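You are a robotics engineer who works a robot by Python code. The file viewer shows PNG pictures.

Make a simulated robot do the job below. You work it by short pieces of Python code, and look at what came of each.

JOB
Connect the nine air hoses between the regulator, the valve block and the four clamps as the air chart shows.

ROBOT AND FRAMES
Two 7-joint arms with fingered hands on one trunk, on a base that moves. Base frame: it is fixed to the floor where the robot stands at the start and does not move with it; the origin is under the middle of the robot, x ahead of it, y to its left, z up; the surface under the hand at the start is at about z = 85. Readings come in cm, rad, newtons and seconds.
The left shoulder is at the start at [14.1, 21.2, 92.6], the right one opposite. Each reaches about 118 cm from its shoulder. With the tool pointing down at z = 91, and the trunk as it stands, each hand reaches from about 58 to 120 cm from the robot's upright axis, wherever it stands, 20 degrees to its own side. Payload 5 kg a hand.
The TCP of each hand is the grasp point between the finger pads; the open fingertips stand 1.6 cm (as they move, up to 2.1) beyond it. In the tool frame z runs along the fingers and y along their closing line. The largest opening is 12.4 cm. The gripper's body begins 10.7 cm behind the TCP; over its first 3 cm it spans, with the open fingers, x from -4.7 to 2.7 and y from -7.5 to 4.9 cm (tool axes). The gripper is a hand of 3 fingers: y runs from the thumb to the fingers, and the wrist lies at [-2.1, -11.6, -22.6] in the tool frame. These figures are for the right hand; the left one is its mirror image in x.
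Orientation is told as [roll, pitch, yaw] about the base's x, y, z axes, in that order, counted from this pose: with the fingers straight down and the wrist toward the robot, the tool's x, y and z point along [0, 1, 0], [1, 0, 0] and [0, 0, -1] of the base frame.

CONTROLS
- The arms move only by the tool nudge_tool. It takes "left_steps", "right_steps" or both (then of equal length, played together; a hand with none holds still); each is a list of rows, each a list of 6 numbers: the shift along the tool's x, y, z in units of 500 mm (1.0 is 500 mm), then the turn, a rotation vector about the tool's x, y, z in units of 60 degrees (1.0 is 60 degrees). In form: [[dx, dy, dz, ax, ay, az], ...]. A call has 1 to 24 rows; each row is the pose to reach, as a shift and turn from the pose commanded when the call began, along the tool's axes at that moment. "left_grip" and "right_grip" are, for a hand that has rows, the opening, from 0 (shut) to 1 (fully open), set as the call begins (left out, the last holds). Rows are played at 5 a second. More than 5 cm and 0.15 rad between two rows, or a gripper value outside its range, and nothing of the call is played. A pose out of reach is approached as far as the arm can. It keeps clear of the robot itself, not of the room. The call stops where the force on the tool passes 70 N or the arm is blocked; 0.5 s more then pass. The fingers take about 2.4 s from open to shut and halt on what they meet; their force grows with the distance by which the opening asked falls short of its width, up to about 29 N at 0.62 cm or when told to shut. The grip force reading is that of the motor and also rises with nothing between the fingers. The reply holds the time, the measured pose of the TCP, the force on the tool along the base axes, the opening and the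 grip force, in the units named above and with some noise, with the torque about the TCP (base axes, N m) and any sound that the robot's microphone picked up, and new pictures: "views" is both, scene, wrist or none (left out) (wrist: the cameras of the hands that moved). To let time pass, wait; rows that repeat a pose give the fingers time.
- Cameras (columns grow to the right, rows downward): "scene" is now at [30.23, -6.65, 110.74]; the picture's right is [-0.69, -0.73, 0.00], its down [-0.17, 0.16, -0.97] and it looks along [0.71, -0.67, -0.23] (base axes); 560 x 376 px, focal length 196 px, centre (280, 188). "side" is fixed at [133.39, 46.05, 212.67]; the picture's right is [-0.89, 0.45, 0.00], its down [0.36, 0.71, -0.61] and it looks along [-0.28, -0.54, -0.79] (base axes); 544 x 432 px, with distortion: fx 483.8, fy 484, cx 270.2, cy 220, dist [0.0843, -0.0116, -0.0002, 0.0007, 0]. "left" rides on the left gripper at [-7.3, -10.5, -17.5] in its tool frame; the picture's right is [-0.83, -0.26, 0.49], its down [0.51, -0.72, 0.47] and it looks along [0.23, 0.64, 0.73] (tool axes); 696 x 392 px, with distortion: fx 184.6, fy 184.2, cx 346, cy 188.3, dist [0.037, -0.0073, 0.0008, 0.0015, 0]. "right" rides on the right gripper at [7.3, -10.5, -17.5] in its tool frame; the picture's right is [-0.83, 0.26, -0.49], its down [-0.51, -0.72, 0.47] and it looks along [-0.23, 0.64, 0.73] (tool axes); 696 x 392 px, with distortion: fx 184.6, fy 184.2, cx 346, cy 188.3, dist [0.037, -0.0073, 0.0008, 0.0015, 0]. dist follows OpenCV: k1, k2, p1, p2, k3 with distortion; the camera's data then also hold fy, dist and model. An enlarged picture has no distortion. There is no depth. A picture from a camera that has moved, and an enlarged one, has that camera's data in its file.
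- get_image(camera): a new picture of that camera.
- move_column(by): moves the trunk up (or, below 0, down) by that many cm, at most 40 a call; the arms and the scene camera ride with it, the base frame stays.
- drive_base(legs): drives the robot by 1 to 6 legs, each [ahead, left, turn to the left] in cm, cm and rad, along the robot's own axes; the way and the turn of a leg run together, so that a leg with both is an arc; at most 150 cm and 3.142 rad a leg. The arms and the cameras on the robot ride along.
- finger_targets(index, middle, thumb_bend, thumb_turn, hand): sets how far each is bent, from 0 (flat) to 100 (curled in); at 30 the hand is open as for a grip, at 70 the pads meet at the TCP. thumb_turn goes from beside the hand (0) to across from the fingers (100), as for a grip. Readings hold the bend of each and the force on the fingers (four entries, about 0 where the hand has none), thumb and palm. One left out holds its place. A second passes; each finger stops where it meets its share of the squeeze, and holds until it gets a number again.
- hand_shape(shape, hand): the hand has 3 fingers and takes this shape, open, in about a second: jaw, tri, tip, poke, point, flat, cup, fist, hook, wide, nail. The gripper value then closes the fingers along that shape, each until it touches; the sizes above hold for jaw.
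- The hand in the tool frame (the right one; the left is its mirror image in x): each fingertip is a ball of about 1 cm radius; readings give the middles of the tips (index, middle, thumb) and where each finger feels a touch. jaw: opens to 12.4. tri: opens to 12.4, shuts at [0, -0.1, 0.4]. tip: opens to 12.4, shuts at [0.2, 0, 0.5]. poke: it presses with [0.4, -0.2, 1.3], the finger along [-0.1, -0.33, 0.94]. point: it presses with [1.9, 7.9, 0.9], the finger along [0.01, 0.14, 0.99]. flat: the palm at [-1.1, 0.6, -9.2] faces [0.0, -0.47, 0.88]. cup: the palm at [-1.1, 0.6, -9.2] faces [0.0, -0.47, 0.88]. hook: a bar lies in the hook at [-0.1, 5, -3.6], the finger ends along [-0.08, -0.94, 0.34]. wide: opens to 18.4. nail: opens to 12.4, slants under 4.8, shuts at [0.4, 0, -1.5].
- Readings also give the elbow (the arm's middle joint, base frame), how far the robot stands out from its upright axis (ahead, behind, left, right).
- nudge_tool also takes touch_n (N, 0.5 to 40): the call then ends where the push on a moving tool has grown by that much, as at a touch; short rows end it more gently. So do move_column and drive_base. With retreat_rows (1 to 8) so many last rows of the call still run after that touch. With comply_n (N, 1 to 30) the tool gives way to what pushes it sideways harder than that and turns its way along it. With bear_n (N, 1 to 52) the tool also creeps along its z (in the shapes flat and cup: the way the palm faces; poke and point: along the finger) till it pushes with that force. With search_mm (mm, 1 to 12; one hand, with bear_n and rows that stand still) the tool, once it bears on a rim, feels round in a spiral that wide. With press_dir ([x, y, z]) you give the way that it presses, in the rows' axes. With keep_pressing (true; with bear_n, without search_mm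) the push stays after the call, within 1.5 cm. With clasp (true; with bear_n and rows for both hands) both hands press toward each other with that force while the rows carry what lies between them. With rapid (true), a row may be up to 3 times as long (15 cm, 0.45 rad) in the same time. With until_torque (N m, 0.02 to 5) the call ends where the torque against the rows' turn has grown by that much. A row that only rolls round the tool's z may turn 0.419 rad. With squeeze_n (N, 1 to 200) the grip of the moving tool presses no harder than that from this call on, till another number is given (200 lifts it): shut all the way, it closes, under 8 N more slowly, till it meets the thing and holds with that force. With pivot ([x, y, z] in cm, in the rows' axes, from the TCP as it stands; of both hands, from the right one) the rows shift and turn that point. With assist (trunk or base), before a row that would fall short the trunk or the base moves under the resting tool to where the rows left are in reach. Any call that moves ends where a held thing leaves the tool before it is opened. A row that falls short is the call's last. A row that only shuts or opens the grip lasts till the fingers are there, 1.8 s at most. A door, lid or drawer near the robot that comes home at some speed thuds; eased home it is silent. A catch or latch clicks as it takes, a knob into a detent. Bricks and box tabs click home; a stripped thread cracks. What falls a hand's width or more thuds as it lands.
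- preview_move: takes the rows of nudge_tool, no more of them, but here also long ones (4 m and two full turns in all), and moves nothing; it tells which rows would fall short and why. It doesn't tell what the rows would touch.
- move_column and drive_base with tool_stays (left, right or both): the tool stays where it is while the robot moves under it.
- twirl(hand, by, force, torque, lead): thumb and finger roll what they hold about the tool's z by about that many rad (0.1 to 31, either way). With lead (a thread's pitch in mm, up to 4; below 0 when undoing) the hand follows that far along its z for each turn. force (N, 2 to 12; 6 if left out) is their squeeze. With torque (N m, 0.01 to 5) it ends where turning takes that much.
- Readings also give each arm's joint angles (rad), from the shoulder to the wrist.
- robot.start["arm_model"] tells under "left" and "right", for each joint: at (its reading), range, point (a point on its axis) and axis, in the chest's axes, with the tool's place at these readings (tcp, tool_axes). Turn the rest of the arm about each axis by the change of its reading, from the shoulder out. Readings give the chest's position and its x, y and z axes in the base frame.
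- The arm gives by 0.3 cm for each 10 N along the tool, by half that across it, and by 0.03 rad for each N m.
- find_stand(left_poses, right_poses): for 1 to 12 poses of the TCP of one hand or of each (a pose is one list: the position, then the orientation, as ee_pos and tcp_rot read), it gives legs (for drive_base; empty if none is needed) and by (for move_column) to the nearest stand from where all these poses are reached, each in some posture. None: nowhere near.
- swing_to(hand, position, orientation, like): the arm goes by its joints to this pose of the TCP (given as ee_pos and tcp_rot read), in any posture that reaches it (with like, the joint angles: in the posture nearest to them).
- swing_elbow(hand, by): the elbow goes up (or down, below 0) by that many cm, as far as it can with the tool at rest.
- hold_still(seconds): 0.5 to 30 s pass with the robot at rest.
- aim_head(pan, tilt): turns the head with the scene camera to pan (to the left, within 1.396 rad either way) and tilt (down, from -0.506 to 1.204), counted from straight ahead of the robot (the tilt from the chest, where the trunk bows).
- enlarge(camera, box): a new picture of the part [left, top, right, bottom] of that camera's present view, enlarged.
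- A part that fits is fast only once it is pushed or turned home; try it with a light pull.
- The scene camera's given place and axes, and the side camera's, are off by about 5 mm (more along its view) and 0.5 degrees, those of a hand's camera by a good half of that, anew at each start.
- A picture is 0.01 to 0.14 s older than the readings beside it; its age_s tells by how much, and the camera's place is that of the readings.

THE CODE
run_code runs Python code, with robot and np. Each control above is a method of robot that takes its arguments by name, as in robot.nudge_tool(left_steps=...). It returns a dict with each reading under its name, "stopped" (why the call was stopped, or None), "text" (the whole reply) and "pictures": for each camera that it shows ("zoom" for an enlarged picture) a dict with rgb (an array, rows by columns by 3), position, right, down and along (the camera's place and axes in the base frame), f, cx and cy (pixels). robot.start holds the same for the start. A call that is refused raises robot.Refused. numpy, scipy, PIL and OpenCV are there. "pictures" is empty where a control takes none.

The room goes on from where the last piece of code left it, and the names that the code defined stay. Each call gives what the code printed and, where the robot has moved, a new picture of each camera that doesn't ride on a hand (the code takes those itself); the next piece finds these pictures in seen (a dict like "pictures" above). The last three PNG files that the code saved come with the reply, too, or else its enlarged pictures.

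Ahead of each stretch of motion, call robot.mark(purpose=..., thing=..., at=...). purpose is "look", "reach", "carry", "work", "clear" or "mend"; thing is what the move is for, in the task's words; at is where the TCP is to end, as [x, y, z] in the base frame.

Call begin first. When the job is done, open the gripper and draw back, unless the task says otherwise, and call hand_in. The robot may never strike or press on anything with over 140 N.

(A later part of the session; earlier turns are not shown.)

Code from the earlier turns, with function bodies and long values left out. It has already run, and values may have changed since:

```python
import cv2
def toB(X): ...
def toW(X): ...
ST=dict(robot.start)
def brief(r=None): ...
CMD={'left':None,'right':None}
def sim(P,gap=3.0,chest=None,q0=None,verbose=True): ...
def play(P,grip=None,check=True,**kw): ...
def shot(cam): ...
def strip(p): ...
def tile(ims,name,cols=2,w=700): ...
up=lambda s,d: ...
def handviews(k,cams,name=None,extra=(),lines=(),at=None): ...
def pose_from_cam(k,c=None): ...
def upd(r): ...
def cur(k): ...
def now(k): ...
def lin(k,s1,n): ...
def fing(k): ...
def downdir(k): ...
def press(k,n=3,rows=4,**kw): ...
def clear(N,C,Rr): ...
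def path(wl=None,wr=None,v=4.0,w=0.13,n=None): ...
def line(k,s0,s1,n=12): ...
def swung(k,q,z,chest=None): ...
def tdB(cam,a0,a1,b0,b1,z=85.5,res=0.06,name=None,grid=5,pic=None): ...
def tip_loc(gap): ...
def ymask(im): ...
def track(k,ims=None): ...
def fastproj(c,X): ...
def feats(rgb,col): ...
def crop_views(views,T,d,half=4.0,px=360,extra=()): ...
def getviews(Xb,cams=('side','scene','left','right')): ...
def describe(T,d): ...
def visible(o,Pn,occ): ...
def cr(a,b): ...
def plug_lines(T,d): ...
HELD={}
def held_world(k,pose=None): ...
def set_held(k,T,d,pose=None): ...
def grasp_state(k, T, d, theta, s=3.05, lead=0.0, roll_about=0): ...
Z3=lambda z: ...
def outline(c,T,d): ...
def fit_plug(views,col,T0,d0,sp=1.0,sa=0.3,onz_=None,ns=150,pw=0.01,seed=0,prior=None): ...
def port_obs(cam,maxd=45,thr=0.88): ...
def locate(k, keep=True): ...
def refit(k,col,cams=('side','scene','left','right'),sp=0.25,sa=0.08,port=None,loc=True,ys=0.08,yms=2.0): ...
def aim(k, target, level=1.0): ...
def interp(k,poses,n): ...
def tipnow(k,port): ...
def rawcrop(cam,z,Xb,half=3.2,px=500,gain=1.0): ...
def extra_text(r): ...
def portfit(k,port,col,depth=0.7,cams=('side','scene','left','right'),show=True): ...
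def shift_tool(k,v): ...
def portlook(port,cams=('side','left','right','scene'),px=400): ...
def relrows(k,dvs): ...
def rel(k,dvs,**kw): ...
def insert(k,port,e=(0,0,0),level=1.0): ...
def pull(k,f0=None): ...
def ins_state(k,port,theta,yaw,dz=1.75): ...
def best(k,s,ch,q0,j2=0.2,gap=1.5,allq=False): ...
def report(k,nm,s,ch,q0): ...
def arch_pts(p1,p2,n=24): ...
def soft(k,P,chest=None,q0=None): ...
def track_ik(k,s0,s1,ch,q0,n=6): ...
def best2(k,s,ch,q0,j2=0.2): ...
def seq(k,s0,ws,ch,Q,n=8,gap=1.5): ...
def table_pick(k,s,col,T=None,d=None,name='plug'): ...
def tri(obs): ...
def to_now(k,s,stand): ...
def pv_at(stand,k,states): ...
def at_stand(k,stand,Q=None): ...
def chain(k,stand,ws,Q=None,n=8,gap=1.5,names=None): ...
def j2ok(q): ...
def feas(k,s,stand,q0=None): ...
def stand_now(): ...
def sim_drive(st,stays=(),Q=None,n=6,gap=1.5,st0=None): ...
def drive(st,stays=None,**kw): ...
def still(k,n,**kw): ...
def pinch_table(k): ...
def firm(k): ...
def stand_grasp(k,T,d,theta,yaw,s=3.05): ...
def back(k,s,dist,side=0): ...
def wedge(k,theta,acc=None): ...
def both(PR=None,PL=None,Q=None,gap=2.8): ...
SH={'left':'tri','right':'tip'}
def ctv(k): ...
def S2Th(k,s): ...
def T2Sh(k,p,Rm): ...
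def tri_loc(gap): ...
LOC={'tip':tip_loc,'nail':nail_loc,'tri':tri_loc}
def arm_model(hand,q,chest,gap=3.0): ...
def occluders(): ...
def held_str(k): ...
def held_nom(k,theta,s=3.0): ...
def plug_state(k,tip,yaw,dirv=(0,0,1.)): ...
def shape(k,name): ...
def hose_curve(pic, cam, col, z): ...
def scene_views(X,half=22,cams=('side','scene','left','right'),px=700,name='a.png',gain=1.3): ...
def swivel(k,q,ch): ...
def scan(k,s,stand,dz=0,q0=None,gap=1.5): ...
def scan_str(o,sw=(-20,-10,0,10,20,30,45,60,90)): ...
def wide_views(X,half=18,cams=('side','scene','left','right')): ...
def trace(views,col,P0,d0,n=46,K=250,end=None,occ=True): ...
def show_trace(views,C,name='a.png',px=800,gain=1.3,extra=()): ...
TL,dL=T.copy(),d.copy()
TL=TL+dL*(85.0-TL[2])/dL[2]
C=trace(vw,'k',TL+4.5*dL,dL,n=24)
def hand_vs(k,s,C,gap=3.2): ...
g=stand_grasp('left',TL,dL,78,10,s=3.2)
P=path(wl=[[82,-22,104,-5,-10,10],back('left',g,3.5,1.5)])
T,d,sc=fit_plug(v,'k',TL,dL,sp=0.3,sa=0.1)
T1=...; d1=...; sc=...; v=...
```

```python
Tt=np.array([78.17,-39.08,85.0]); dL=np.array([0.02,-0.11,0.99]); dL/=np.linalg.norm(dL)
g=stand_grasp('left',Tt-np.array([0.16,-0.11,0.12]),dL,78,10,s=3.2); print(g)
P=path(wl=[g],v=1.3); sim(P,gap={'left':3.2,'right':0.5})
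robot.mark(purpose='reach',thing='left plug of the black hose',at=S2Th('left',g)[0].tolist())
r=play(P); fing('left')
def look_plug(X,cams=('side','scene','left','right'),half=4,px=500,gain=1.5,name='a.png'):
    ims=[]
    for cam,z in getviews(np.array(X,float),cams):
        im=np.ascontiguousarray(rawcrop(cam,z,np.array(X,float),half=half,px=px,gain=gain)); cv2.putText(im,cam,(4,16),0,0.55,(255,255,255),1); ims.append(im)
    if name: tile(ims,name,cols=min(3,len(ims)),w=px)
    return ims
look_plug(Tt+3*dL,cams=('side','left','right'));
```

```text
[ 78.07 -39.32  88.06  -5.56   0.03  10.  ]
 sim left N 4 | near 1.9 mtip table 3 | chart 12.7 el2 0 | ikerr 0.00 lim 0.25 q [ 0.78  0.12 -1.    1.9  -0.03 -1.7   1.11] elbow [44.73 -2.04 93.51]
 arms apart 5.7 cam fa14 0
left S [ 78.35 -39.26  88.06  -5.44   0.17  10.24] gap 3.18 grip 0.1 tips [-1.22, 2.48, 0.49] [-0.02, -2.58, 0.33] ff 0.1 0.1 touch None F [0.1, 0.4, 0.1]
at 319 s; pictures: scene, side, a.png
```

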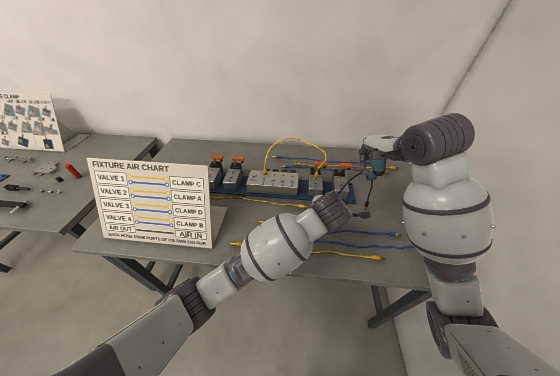

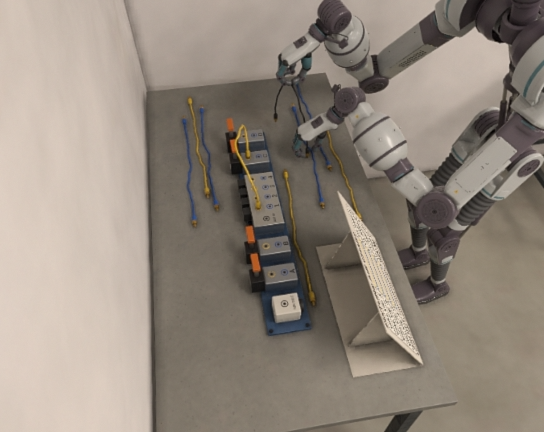

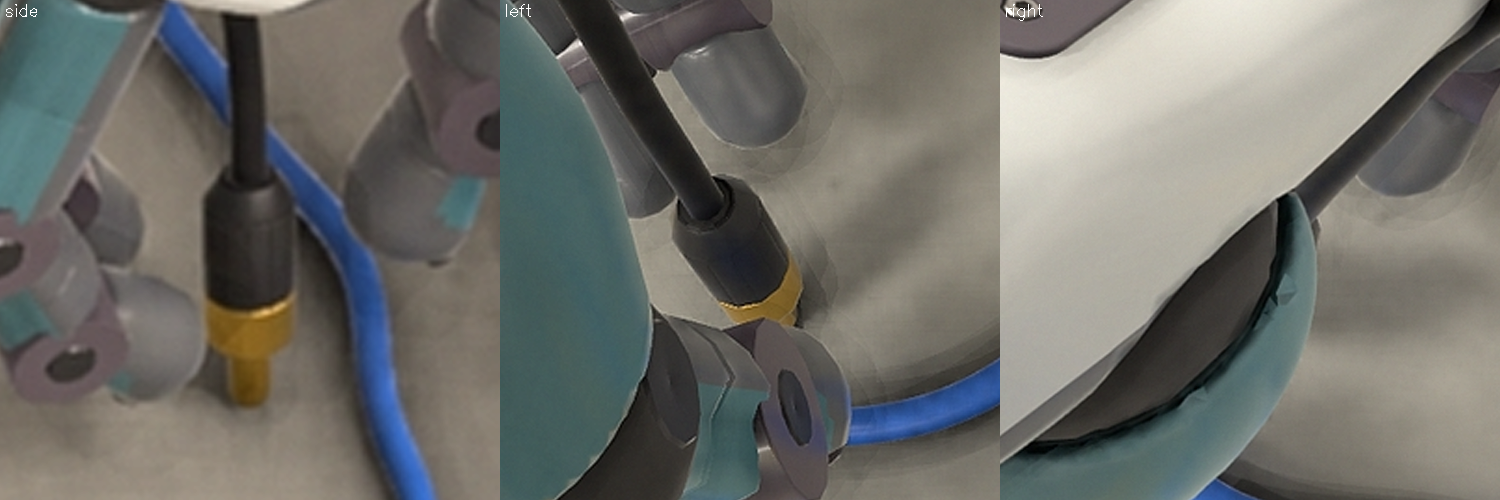

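```python
held_nom('left',78,3.2); ims=refit('left','k',cams=('side','left'),ys=1.0,yms=10)
t,dt=HELD['left']; c=ctv('left'); s_=(c-t)@dt; off=t+s_*dt-c
if abs(off[0])<0.35 and abs(off[1])<0.6 and 2.8<s_<3.6:
    robot.mark(purpose='reach',thing='left plug of the black hose',at=ST['left_ee_pos'])
    r=still('left',2,left_grip=0.0,squeeze_n=7); fing('left'); print(ST['left_finger forces'],ST['left_fingertips'])
    ims+=refit('left','k',cams=('side','left'),ys=0.3,yms=5)
tile(ims,'a.png',cols=2,w=500)
```

```text
left ports ['Db', 'Cb'] shift [-0.1  -0.32 -0.15] | vs cmd [ 0.14 -0.23  0.04]
left tip [ 78.14 -39.06  85.02] dir [ 0.03 -0.15  0.99] elev 81.3 az -78.0 | side 0.32/0.85 left 0.36/0.69
   in hand: theta 75.9 yawmis 0.2 pinch at 3.12 offset [ 0.03  0.03 -0.01] | moved [-0.01  0.13  0.1 ]
left S [ 78.32 -39.27  88.06  -5.44   0.17  10.24] gap 0.4 grip 4.8 tips [-1.17, 1.18, 0.53] [-0.02, -1.62, 0.3] ff 2.7 4.4 touch [[-0.76, 0.58, 0.41], [0.49, 0.27, 0.91], [-0.06, -0.74, 0.44]] F [-0.21, 0.05, 0.12]
[2.7, 1.8, 0.0, 0.1, 4.4, 0.0] [[-1.17, 1.18, 0.53], [1.21, 0.71, 0.51], [-0.02, -1.62, 0.3]]
left ports ['Db', 'Cb'] shift [-0.1  -0.31 -0.15] | vs cmd [ 0.11 -0.23  0.08]
left tip [ 78.01 -39.32  85.04] dir [-0.   -0.14  0.99] elev 81.9 az -90.2 | side 0.06/0.46 left 0.05/0.48
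   in hand: theta 76.7 yawmis -1.5 pinch at 3.11 offset [-0.17 -0.21  0.05] | moved [-0.1  -0.26 -0.03]
at 322 s; pictures: scene, side, a.png
```

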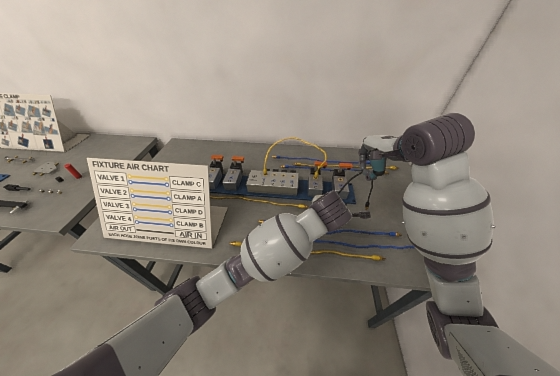

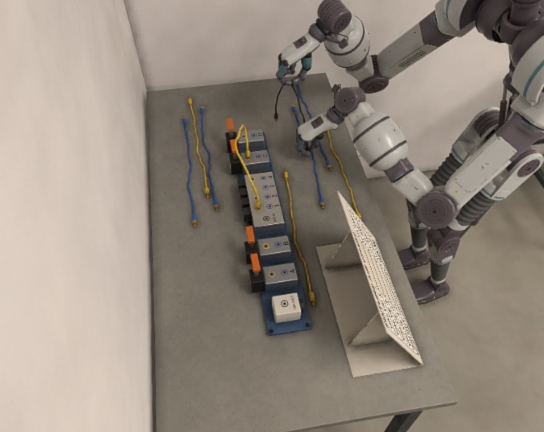

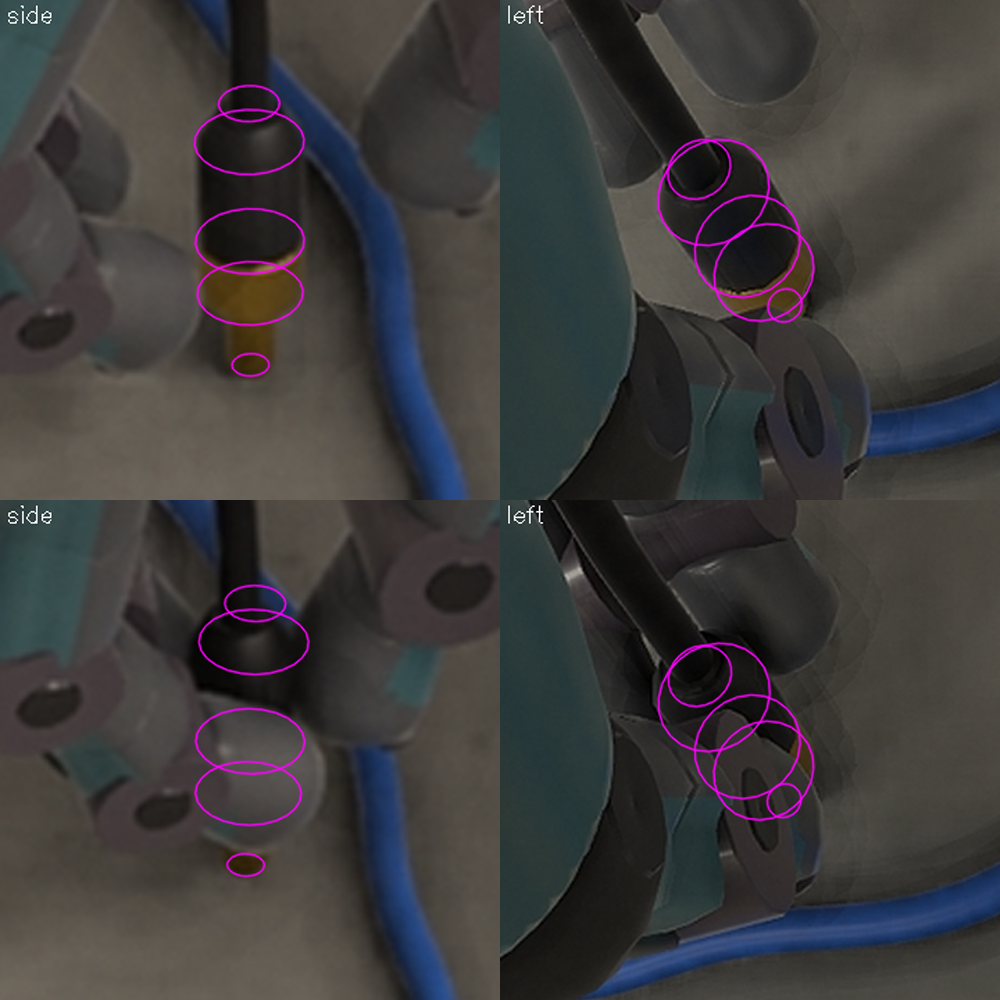

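```python
robot.mark(purpose='reach',thing='left plug of the black hose',at=ST['left_ee_pos'])
r=still('left',2,left_grip=0.0,squeeze_n=28); fing('left'); print(ST['left_finger forces'],ST['left_fingertips'])
fing('right')
ims=look_plug([78.1,-39.3,87.5],cams=('side','left'),name=None)
vw=wide_views([86,-56,95],14,cams=('side','scene','left'))
tile(ims+[np.asarray(z['rgb']).astype(np.uint8) for c,z in vw],'a.png',cols=3,w=600)
```

```text
left S [ 78.32 -39.26  88.04  -5.44   0.17  10.24] gap 0.17 grip 19.9 tips [-1.32, 1.23, 0.5] [0.07, -1.27, 0.17] ff 12.4 15.1 touch [[-0.86, 0.72, 0.39], [0.54, -0.05, 0.24], [0.02, -0.44, 0.27]] F [-0.23, 0.1, 0.32]
[12.4, 5.9, 0.0, 0.0, 15.1, 0.1] [[-1.32, 1.23, 0.5], [1.27, -0.04, 0.14], [0.07, -1.27, 0.17]]
right S [ 83.1  -48.93 111.43  -0.11  -8.08   8.18] gap 0.0 grip 5.5 tips [0.61, 0.76, -1.4] [0.21, -1.18, -1.5] ff 0.0 0.0 touch None F [0.22, 0.06, -0.5]
at 323 s; pictures: scene, side, a.png
```

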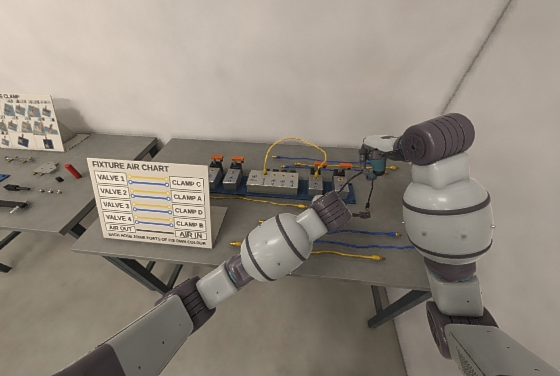

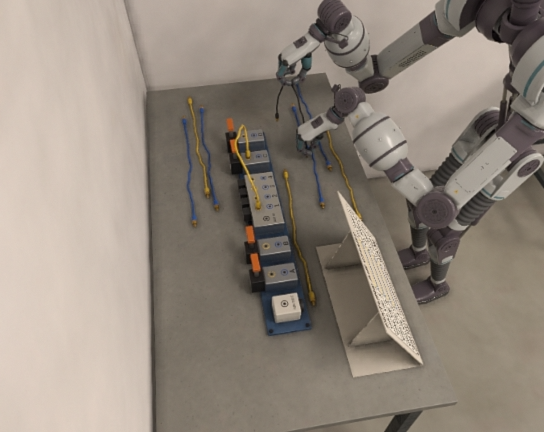

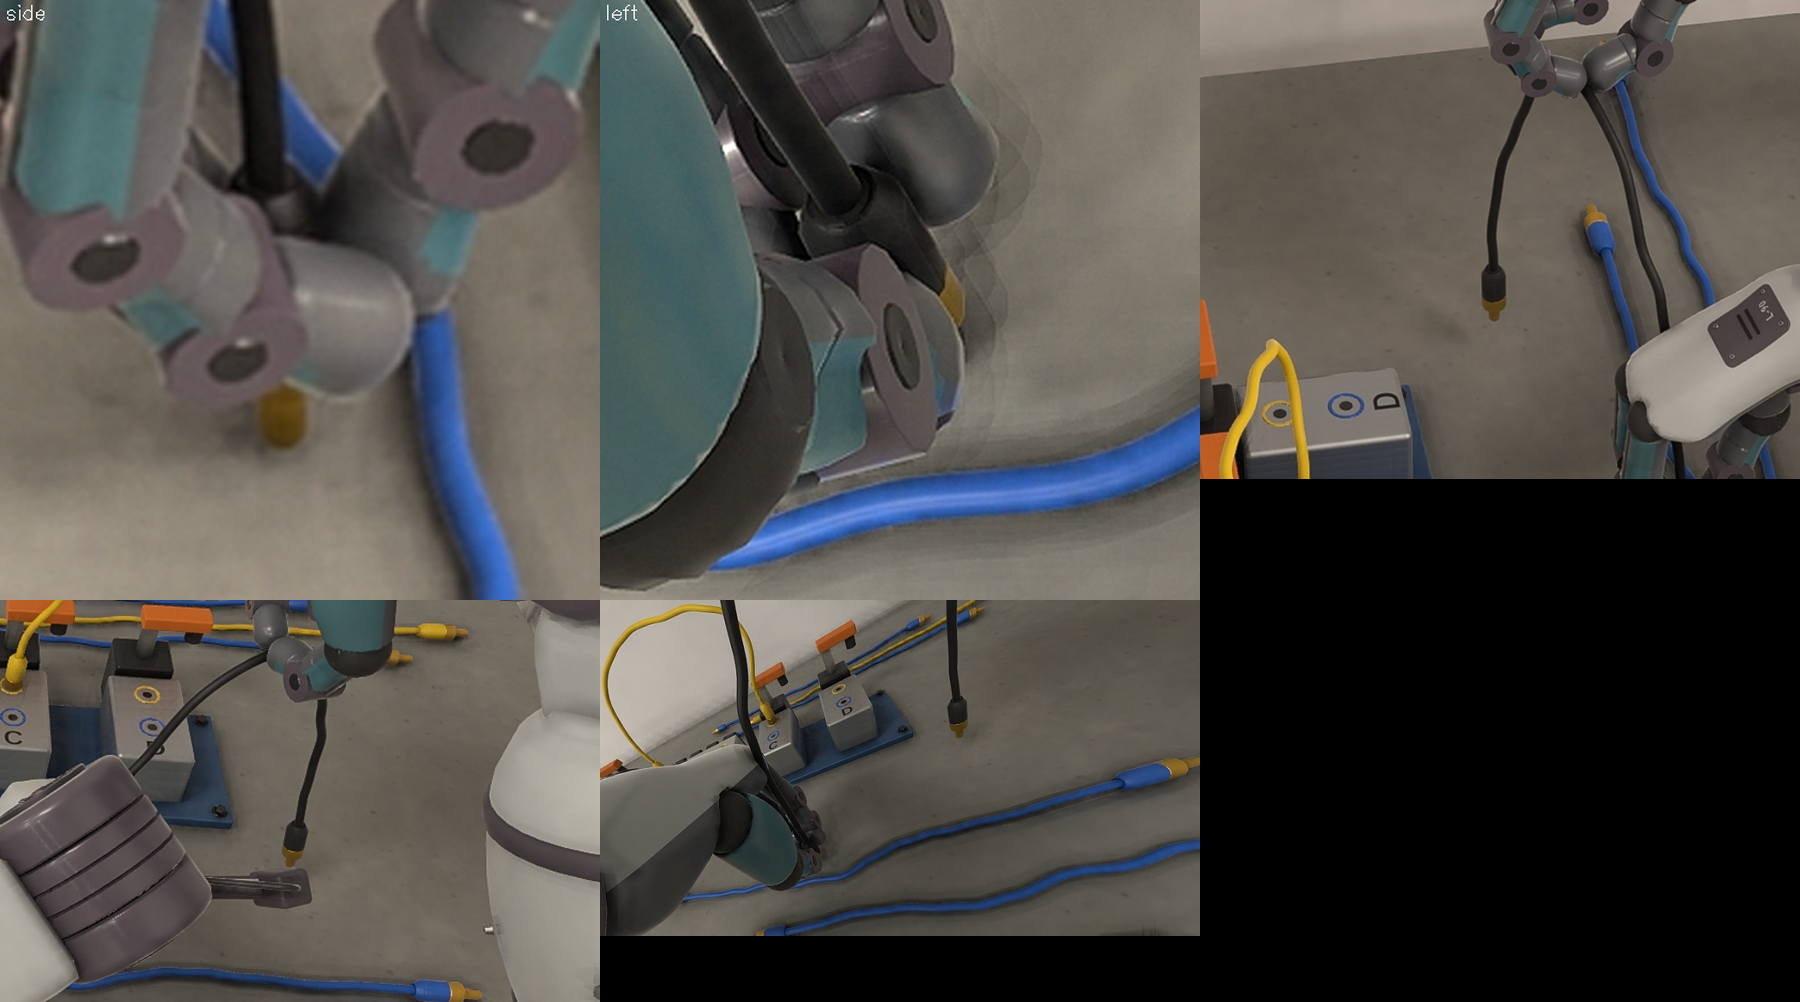

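```python
def both_sim(wl,wr,gl=1.0,gr=1.0,q0=None,v=4.0):
    P=path(wl=wl,wr=wr,v=v); Q=sim(P,gap={'left':gl,'right':gr},q0=q0)
    for k in P: soft(k,P,q0=q0)
    return P,Q
P,Q=both_sim([[78.8,-38.6,93,-5,0,10],[81,-35,102,-5,-6,10],[84.5,-35,115,-5,-22,10]],[[83.3,-51,110.5,0,-8,8],[84,-56,108,0,-6,8],[83,-67,109,0,-8,8]])
print(ST['left_finger forces'],ST['left_fingertips'])
```

```text
sim left N 9 | near 2.8 mtip table 0 | chart 9.0 el2 8 | ikerr 0.00 lim 0.12 q [ 1.1   0.12 -0.93  2.1  -0.08 -1.87  0.99] elbow [ 56.2   -0.95 103.7 ]
 sim right N 9 | near 9.3 el2 table 0 | chart 46.0 cam 0 | ikerr 0.00 lim 0.20 q [ 0.47  0.59  0.33  2.15  0.69 -1.64  0.06] elbow [ 38.49 -76.04  96.63]
 arms apart 4.1 cam cam 3
  arches left 14.3 mPIP 1y-Cy 5
  arches right 19.3 PIP 1y-Cy 0
[12.4, 5.9, 0.0, 0.0, 15.1, 0.1] [[-1.32, 1.23, 0.5], [1.27, -0.04, 0.14], [0.07, -1.27, 0.17]]
at 323 s; pictures: none, as the robot has not moved
```

```python
P,Q=both_sim([[79.5,-37,97,-5,-2,10]],[[83.5,-54,107.8,0,-6,12]],v=2.0)
robot.mark(purpose='carry',thing='black hose',at=P['left'][-1][0].tolist())
r=play(P); fing('left'); print(ST['left_finger forces'],ST['left_fingertips']); fing('right')
ims=refit('left','k',ys=1.0,yms=10,sa=0.15)
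ims2=scene_views([82,-48,97],half=18,name=None,cams=('side','scene'))
tile(ims,'a.png',cols=4,w=400); tile(ims2,'b.png',cols=2,w=800)
```

```text
sim left N 6 | near 2.5 mtip table 0 | chart 11.4 el2 5 | ikerr 0.00 lim 0.18 q [ 0.88  0.12 -0.94  1.99  0.03 -1.83  1.05] elbow [48.54 -1.71 96.25]
 sim right N 6 | near 9.3 el2 table 0 | chart 46.1 cam 0 | ikerr 0.00 lim 0.20 q [ 0.57  0.5   0.08  2.21  0.56 -1.71  0.17] elbow [ 42.67 -71.03  95.3 ]
 arms apart 4.8 cam cam 5
  arches left 15.8 PIP 1y-Cy 5
  arches right 19.2 PIP 1y-Cy 0
left S [ 79.88 -36.74  97.16  -5.16  -2.18  10.3 ] gap 0.0 grip 20.0 tips [-1.27, 1.14, 0.58] [0.05, -1.09, 0.29] ff 21.2 16.4 touch [[-0.84, 0.74, 0.45], [0.57, 0.24, 0.63], [-0.1, -0.41, 0.44]] F [-0.9, 1.3, -0.2]
[21.2, 15.6, 0.1, 0.1, 16.4, 0.0] [[-1.27, 1.14, 0.58], [1.21, 0.05, 0.3], [0.05, -1.09, 0.29]]
right S [ 83.43 -54.22 107.75   0.06  -6.25  11.67] gap 0.0 grip 5.0 tips [0.61, 0.76, -1.4] [0.21, -1.18, -1.5] ff 0.0 0.0 touch None F [0.2, -0.1, 0.3]
left ports ['Dy', 'Db', 'Cb'] shift [-0.08 -0.32 -0.05] | vs cmd [ 0.14 -0.05  0.15]
left tip [ 79.81 -36.84  94.06] dir [-0.1  -0.16  0.98] elev 78.9 az -122.1 | side 0.07/0.42 left 0.12/0.45 right 0.09/0.45
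   in hand: theta 76.7 yawmis -5.2 pinch at 3.09 offset [-0.26 -0.2   0.08] | moved [ 0.22 -0.06  0.01]
at 325 s; pictures: scene, side, a.png, b.png
```

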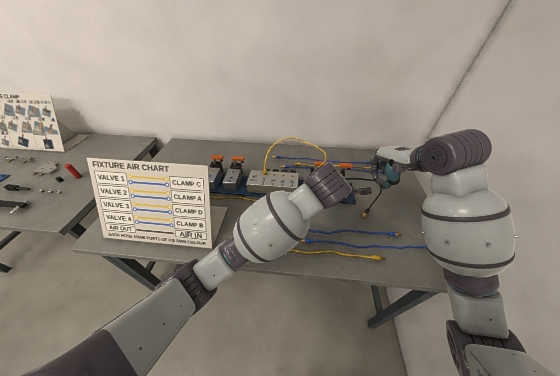

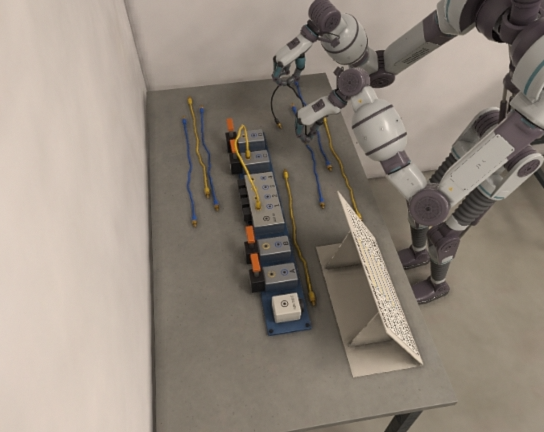

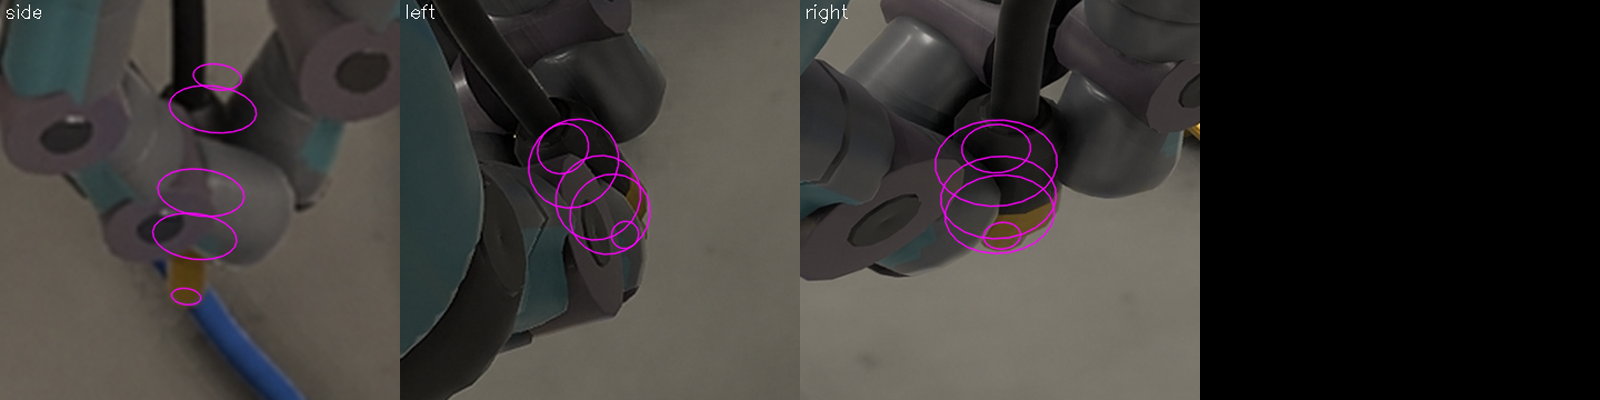

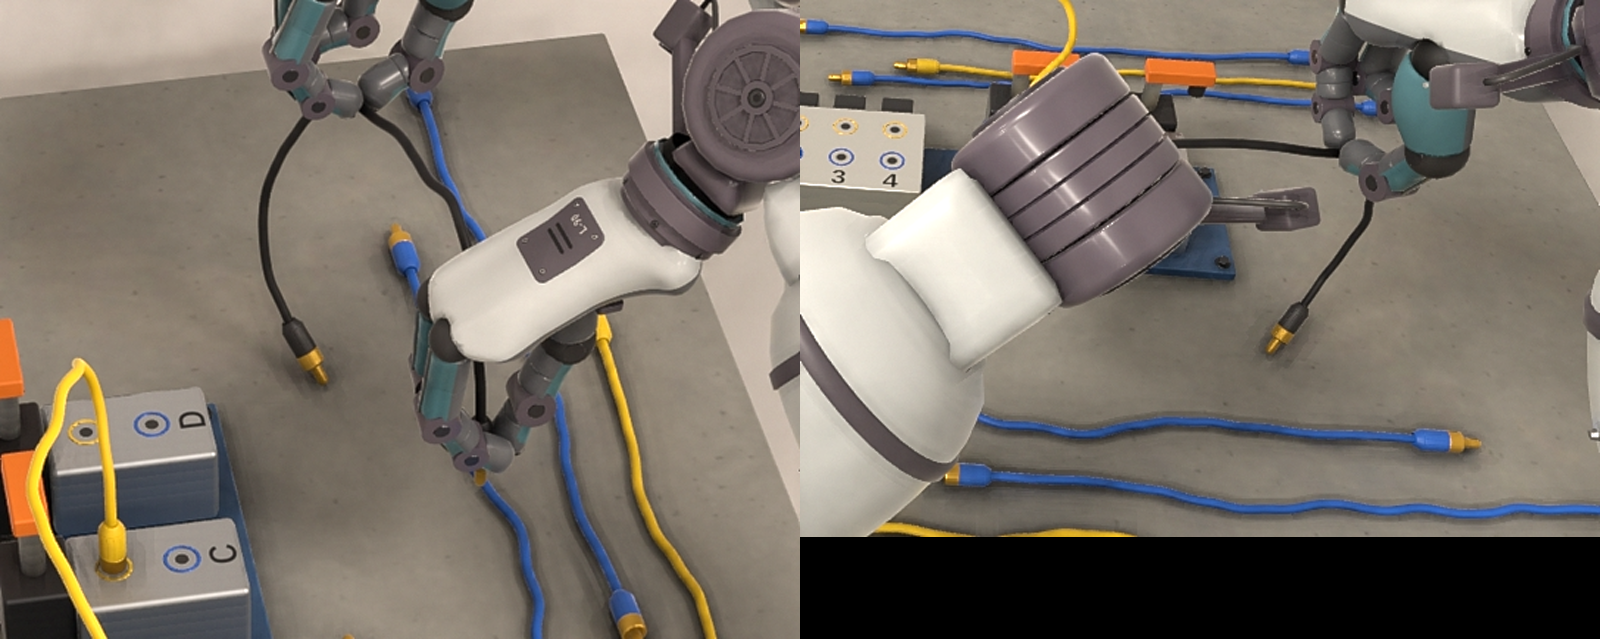

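```python
P,Q=both_sim([[81.5,-35.5,104,-5,-8,10],[85,-35,114,-5,-22,10]],[[83.5,-60,110,0,-7,10],[83,-67,109,0,-8,8]],v=2.5)
robot.mark(purpose='carry',thing='black hose',at=P['left'][-1][0].tolist())
r=play(P,grip={'right':0.3}); print(extra_text(r)); fing('left'); print(ST['left_finger forces'],ST['left_fingertips']); fing('right')
ims2=scene_views([84,-46,101],half=22,name='a.png',px=800)
```

```text
sim left N 9 | near 8.3 el1 table 2 | chart 9.1 el2 8 | ikerr 0.00 lim 0.13 q [ 1.09  0.12 -0.93  2.08 -0.09 -1.85  0.99] elbow [ 55.7   -0.82 103.17]
 sim right N 9 | near 9.9 el1 wallR 7 | chart 50.8 cam 0 | ikerr 0.00 lim 0.29 q [ 0.47  0.59  0.33  2.15  0.69 -1.64  0.05] elbow [ 38.53 -75.86  96.57]
 arms apart 4.9 cam cam 0
  arches left 14.1 mPIP 1y-Cy 5
  arches right 21.4 PIP 1y-Cy 0

left S [ 85.   -34.88 114.27  -4.87 -22.17  10.18] gap 0.0 grip 19.9 tips [-1.37, 1.18, 0.63] [0.14, -1.19, 0.35] ff 11.4 17.3 touch [[-0.92, 0.85, 0.33], None, [0.16, -0.43, 0.34]] F [0.5, 0.1, -0.4]
[11.4, 0.0, 0.0, 0.1, 17.3, 0.0] [[-1.37, 1.18, 0.63], [1.21, -0.05, 0.15], [0.14, -1.19, 0.35]]
right S [ 82.95 -67.08 108.89   0.17  -8.02   7.89] gap 3.61 grip 0.0 tips [0.34, 2.83, -1.38] [0.32, -2.9, -1.57] ff 0.0 0.0 touch None F [0.4, 0.5, 0.7]
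at 329 s; pictures: scene, side, a.png
```

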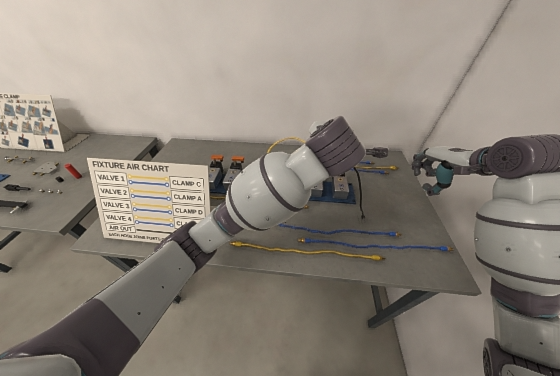

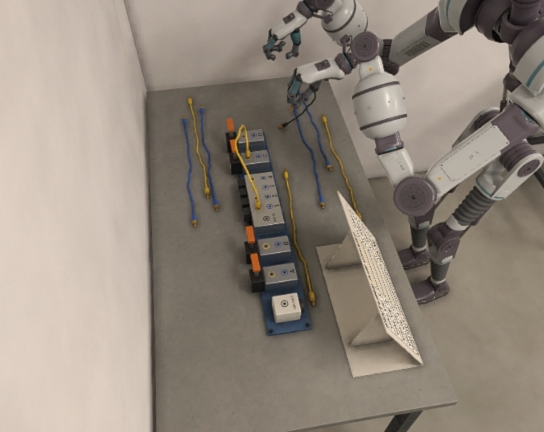

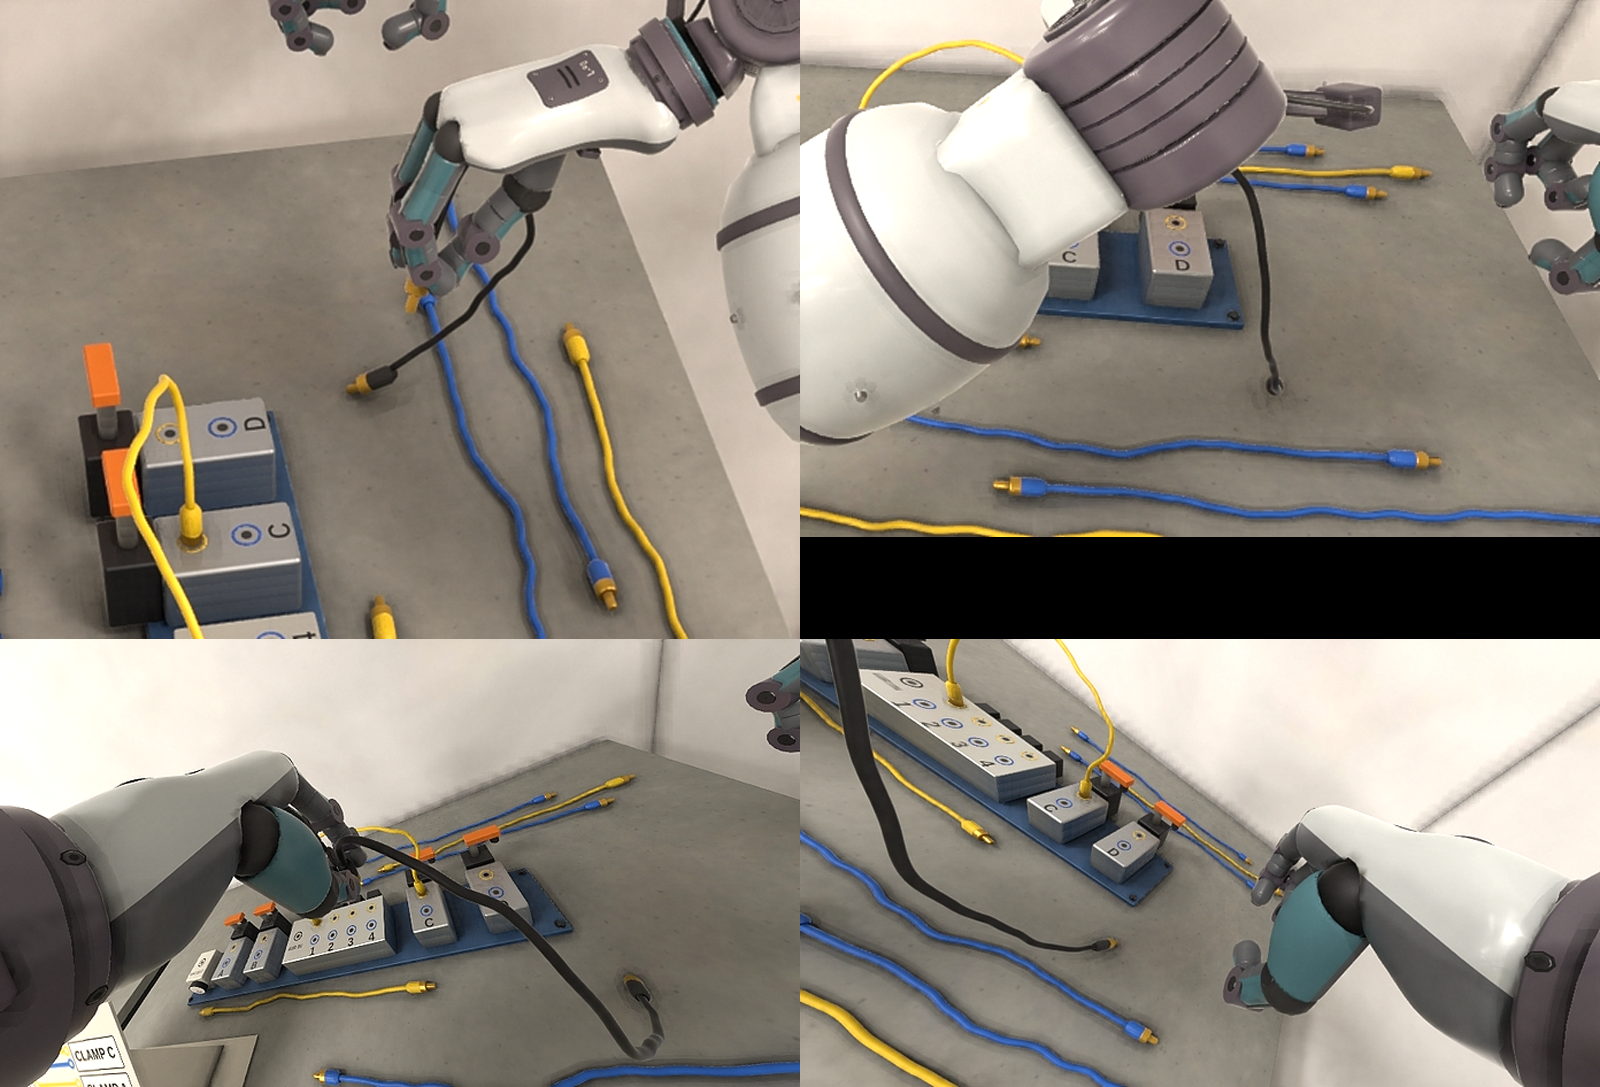

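```python
vw=wide_views([80,-46,101],20); zs=dict(vw)
v=getviews(np.array([83,-52.5,86.5]))
best_=None
for T0 in ([84,-53,85],[83,-52,85],[85,-54,85]):
    T,d,sc=fit_plug(v,'k',T0,[-0.7,0.15,0.7],sp=1.0,sa=0.25,prior=lambda T,d:((T[2]-85.15)/0.08)**2); print(describe(T,d),sc)
    val=sum(float(x.split('/')[0]) for x in sc.split()[1::2])
    if best_ is None or val>best_[0]: best_=(val,T,d)
_,TR,dR=best_
tile(crop_views(v,TR,dR,px=400)+look_plug(now('left')[:3],name=None,px=400),'b.png',cols=4,w=400)
C=trace(vw,'k',TR+4.5*dR,dR,n=46,end=now('left')[:3]+np.array([-0.3,-0.3,1.3])); print(np.round(C[::3],1)); show_trace(vw,C)
```

```text
tip [ 84.04 -51.85  85.15] dir [-0.67  0.11  0.73] elev 47.1 az 170.4 side -0.00/0.85 scene 0.00/0.62 left 0.13/0.69 right 0.00/0.72
tip [ 81.62 -51.95  85.17] dir [-0.49  0.26  0.83] elev 56.3 az 151.7 side -0.01/0.82 scene 0.00/0.62 left 0.10/0.62 right 0.13/0.72
tip [ 85.51 -56.7   85.15] dir [-0.72  0.27  0.64] elev 39.8 az 159.4 side 0.32/0.82 scene 0.12/0.69 left 0.05/0.62 right 0.21/0.62
[[ 82.3 -55.5  88. ]
 [ 80.4 -54.5  90.1]
 [ 78.8 -53.4  92.4]
 [ 77.5 -52.4  94.9]
 [ 76.6 -51.4  97.6]
 [ 75.7 -50.2 100.2]
 [ 74.8 -49.  102.8]
 [ 74.5 -48.  105.6]
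 [ 75.1 -47.3 108.5]
 [ 75.8 -46.4 111.2]
 [ 76.8 -45.5 113.9]
 [ 77.4 -43.9 116.3]
 [ 79.  -41.9 117.9]
 [ 81.1 -39.9 118.5]
 [ 83.5 -38.3 117.8]
 [ 85.  -36.2 116.4]]
at 329 s; pictures: b.png, a.png
```

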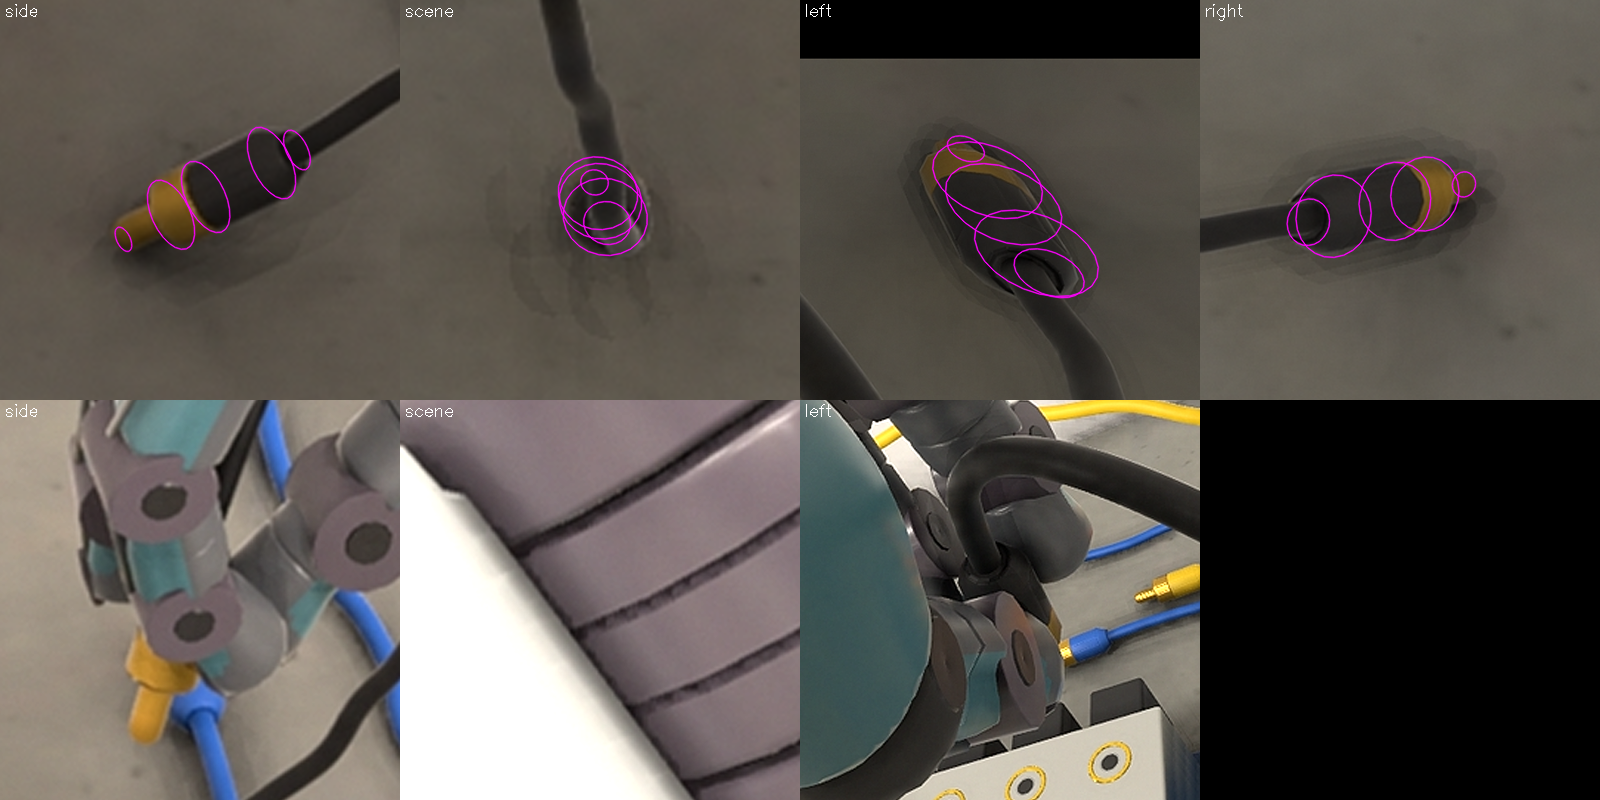

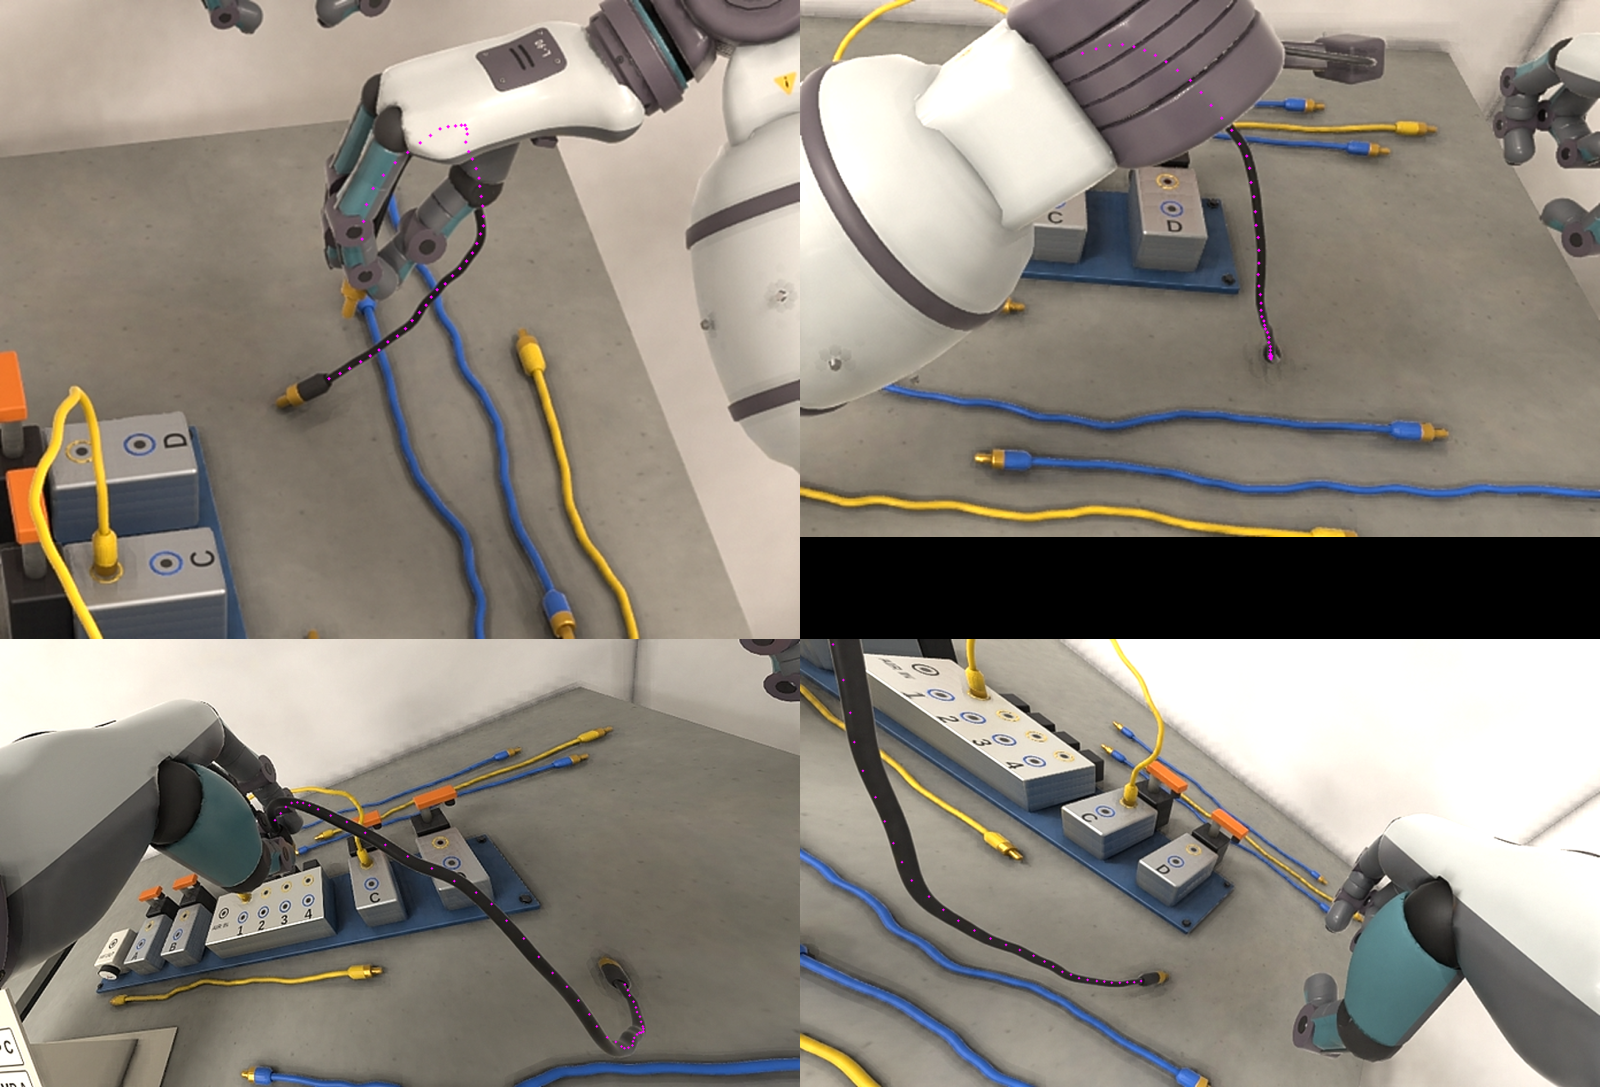

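```python
robot.mark(purpose='reach',thing='right plug of the black hose',at=toW([84,-60,99]).tolist())
sr=now('right'); shape('right','tri'); CMD['right']=None
P,Q=both_sim([[91.5,-38,120.5,-5,-17,10]],[[84,-62,99,8,0,0]],gr=5,v=2.0)
r=play(P,grip={'right':0.26}); print(extra_text(r)); fing('left'); print(ST['left_finger forces'],ST['left_fingertips']); fing('right')
ims2=scene_views([84,-48,101],half=22,name='a.png',px=800)
```

```text
sim left N 6 | near 8.5 el2 CHART 2 | chart 8.5 el2 2 | ikerr 0.00 lim 0.14 q [ 1.24 -0.01 -0.83  1.85  0.03 -1.87  0.93] elbow [ 60.76  -6.24 109.39]
 sim right N 6 | near 10.2 el1 wallR 0 | chart 56.2 cam 5 | ikerr 0.00 lim 0.34 q [ 0.46  0.47  0.24  2.09  0.58 -1.67  0.22] elbow [ 38.02 -71.    93.44]
 arms apart 13.2 cam cam 1
  arches left 13.1 mtip 1y-Cy 2
  arches right 26.8 PIP 1y-Cy 5

left S [ 91.76 -37.85 120.68  -4.81 -17.3   10.41] gap 0.0 grip 19.6 tips [-1.37, 1.18, 0.63] [0.14, -1.19, 0.35] ff 13.0 18.8 touch [[-0.92, 0.84, 0.53], None, [0.2, -0.39, 0.28]] F [0.8, 0.2, 0.8]
[13.0, 0.0, 0.0, 0.0, 18.8, 0.0] [[-1.37, 1.18, 0.63], [1.42, -0.13, 0.27], [0.14, -1.19, 0.35]]
right S [ 84.21 -61.98  99.01   7.73  -0.06   0.04] gap 3.62 grip 3.4 tips [1.23, 2.86, 0.58] [-0.01, -3.03, 0.36] ff 0.0 0.0 touch None F [0.9, 0.2, -0.1]
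at 333 s; pictures: scene, side, a.png
```

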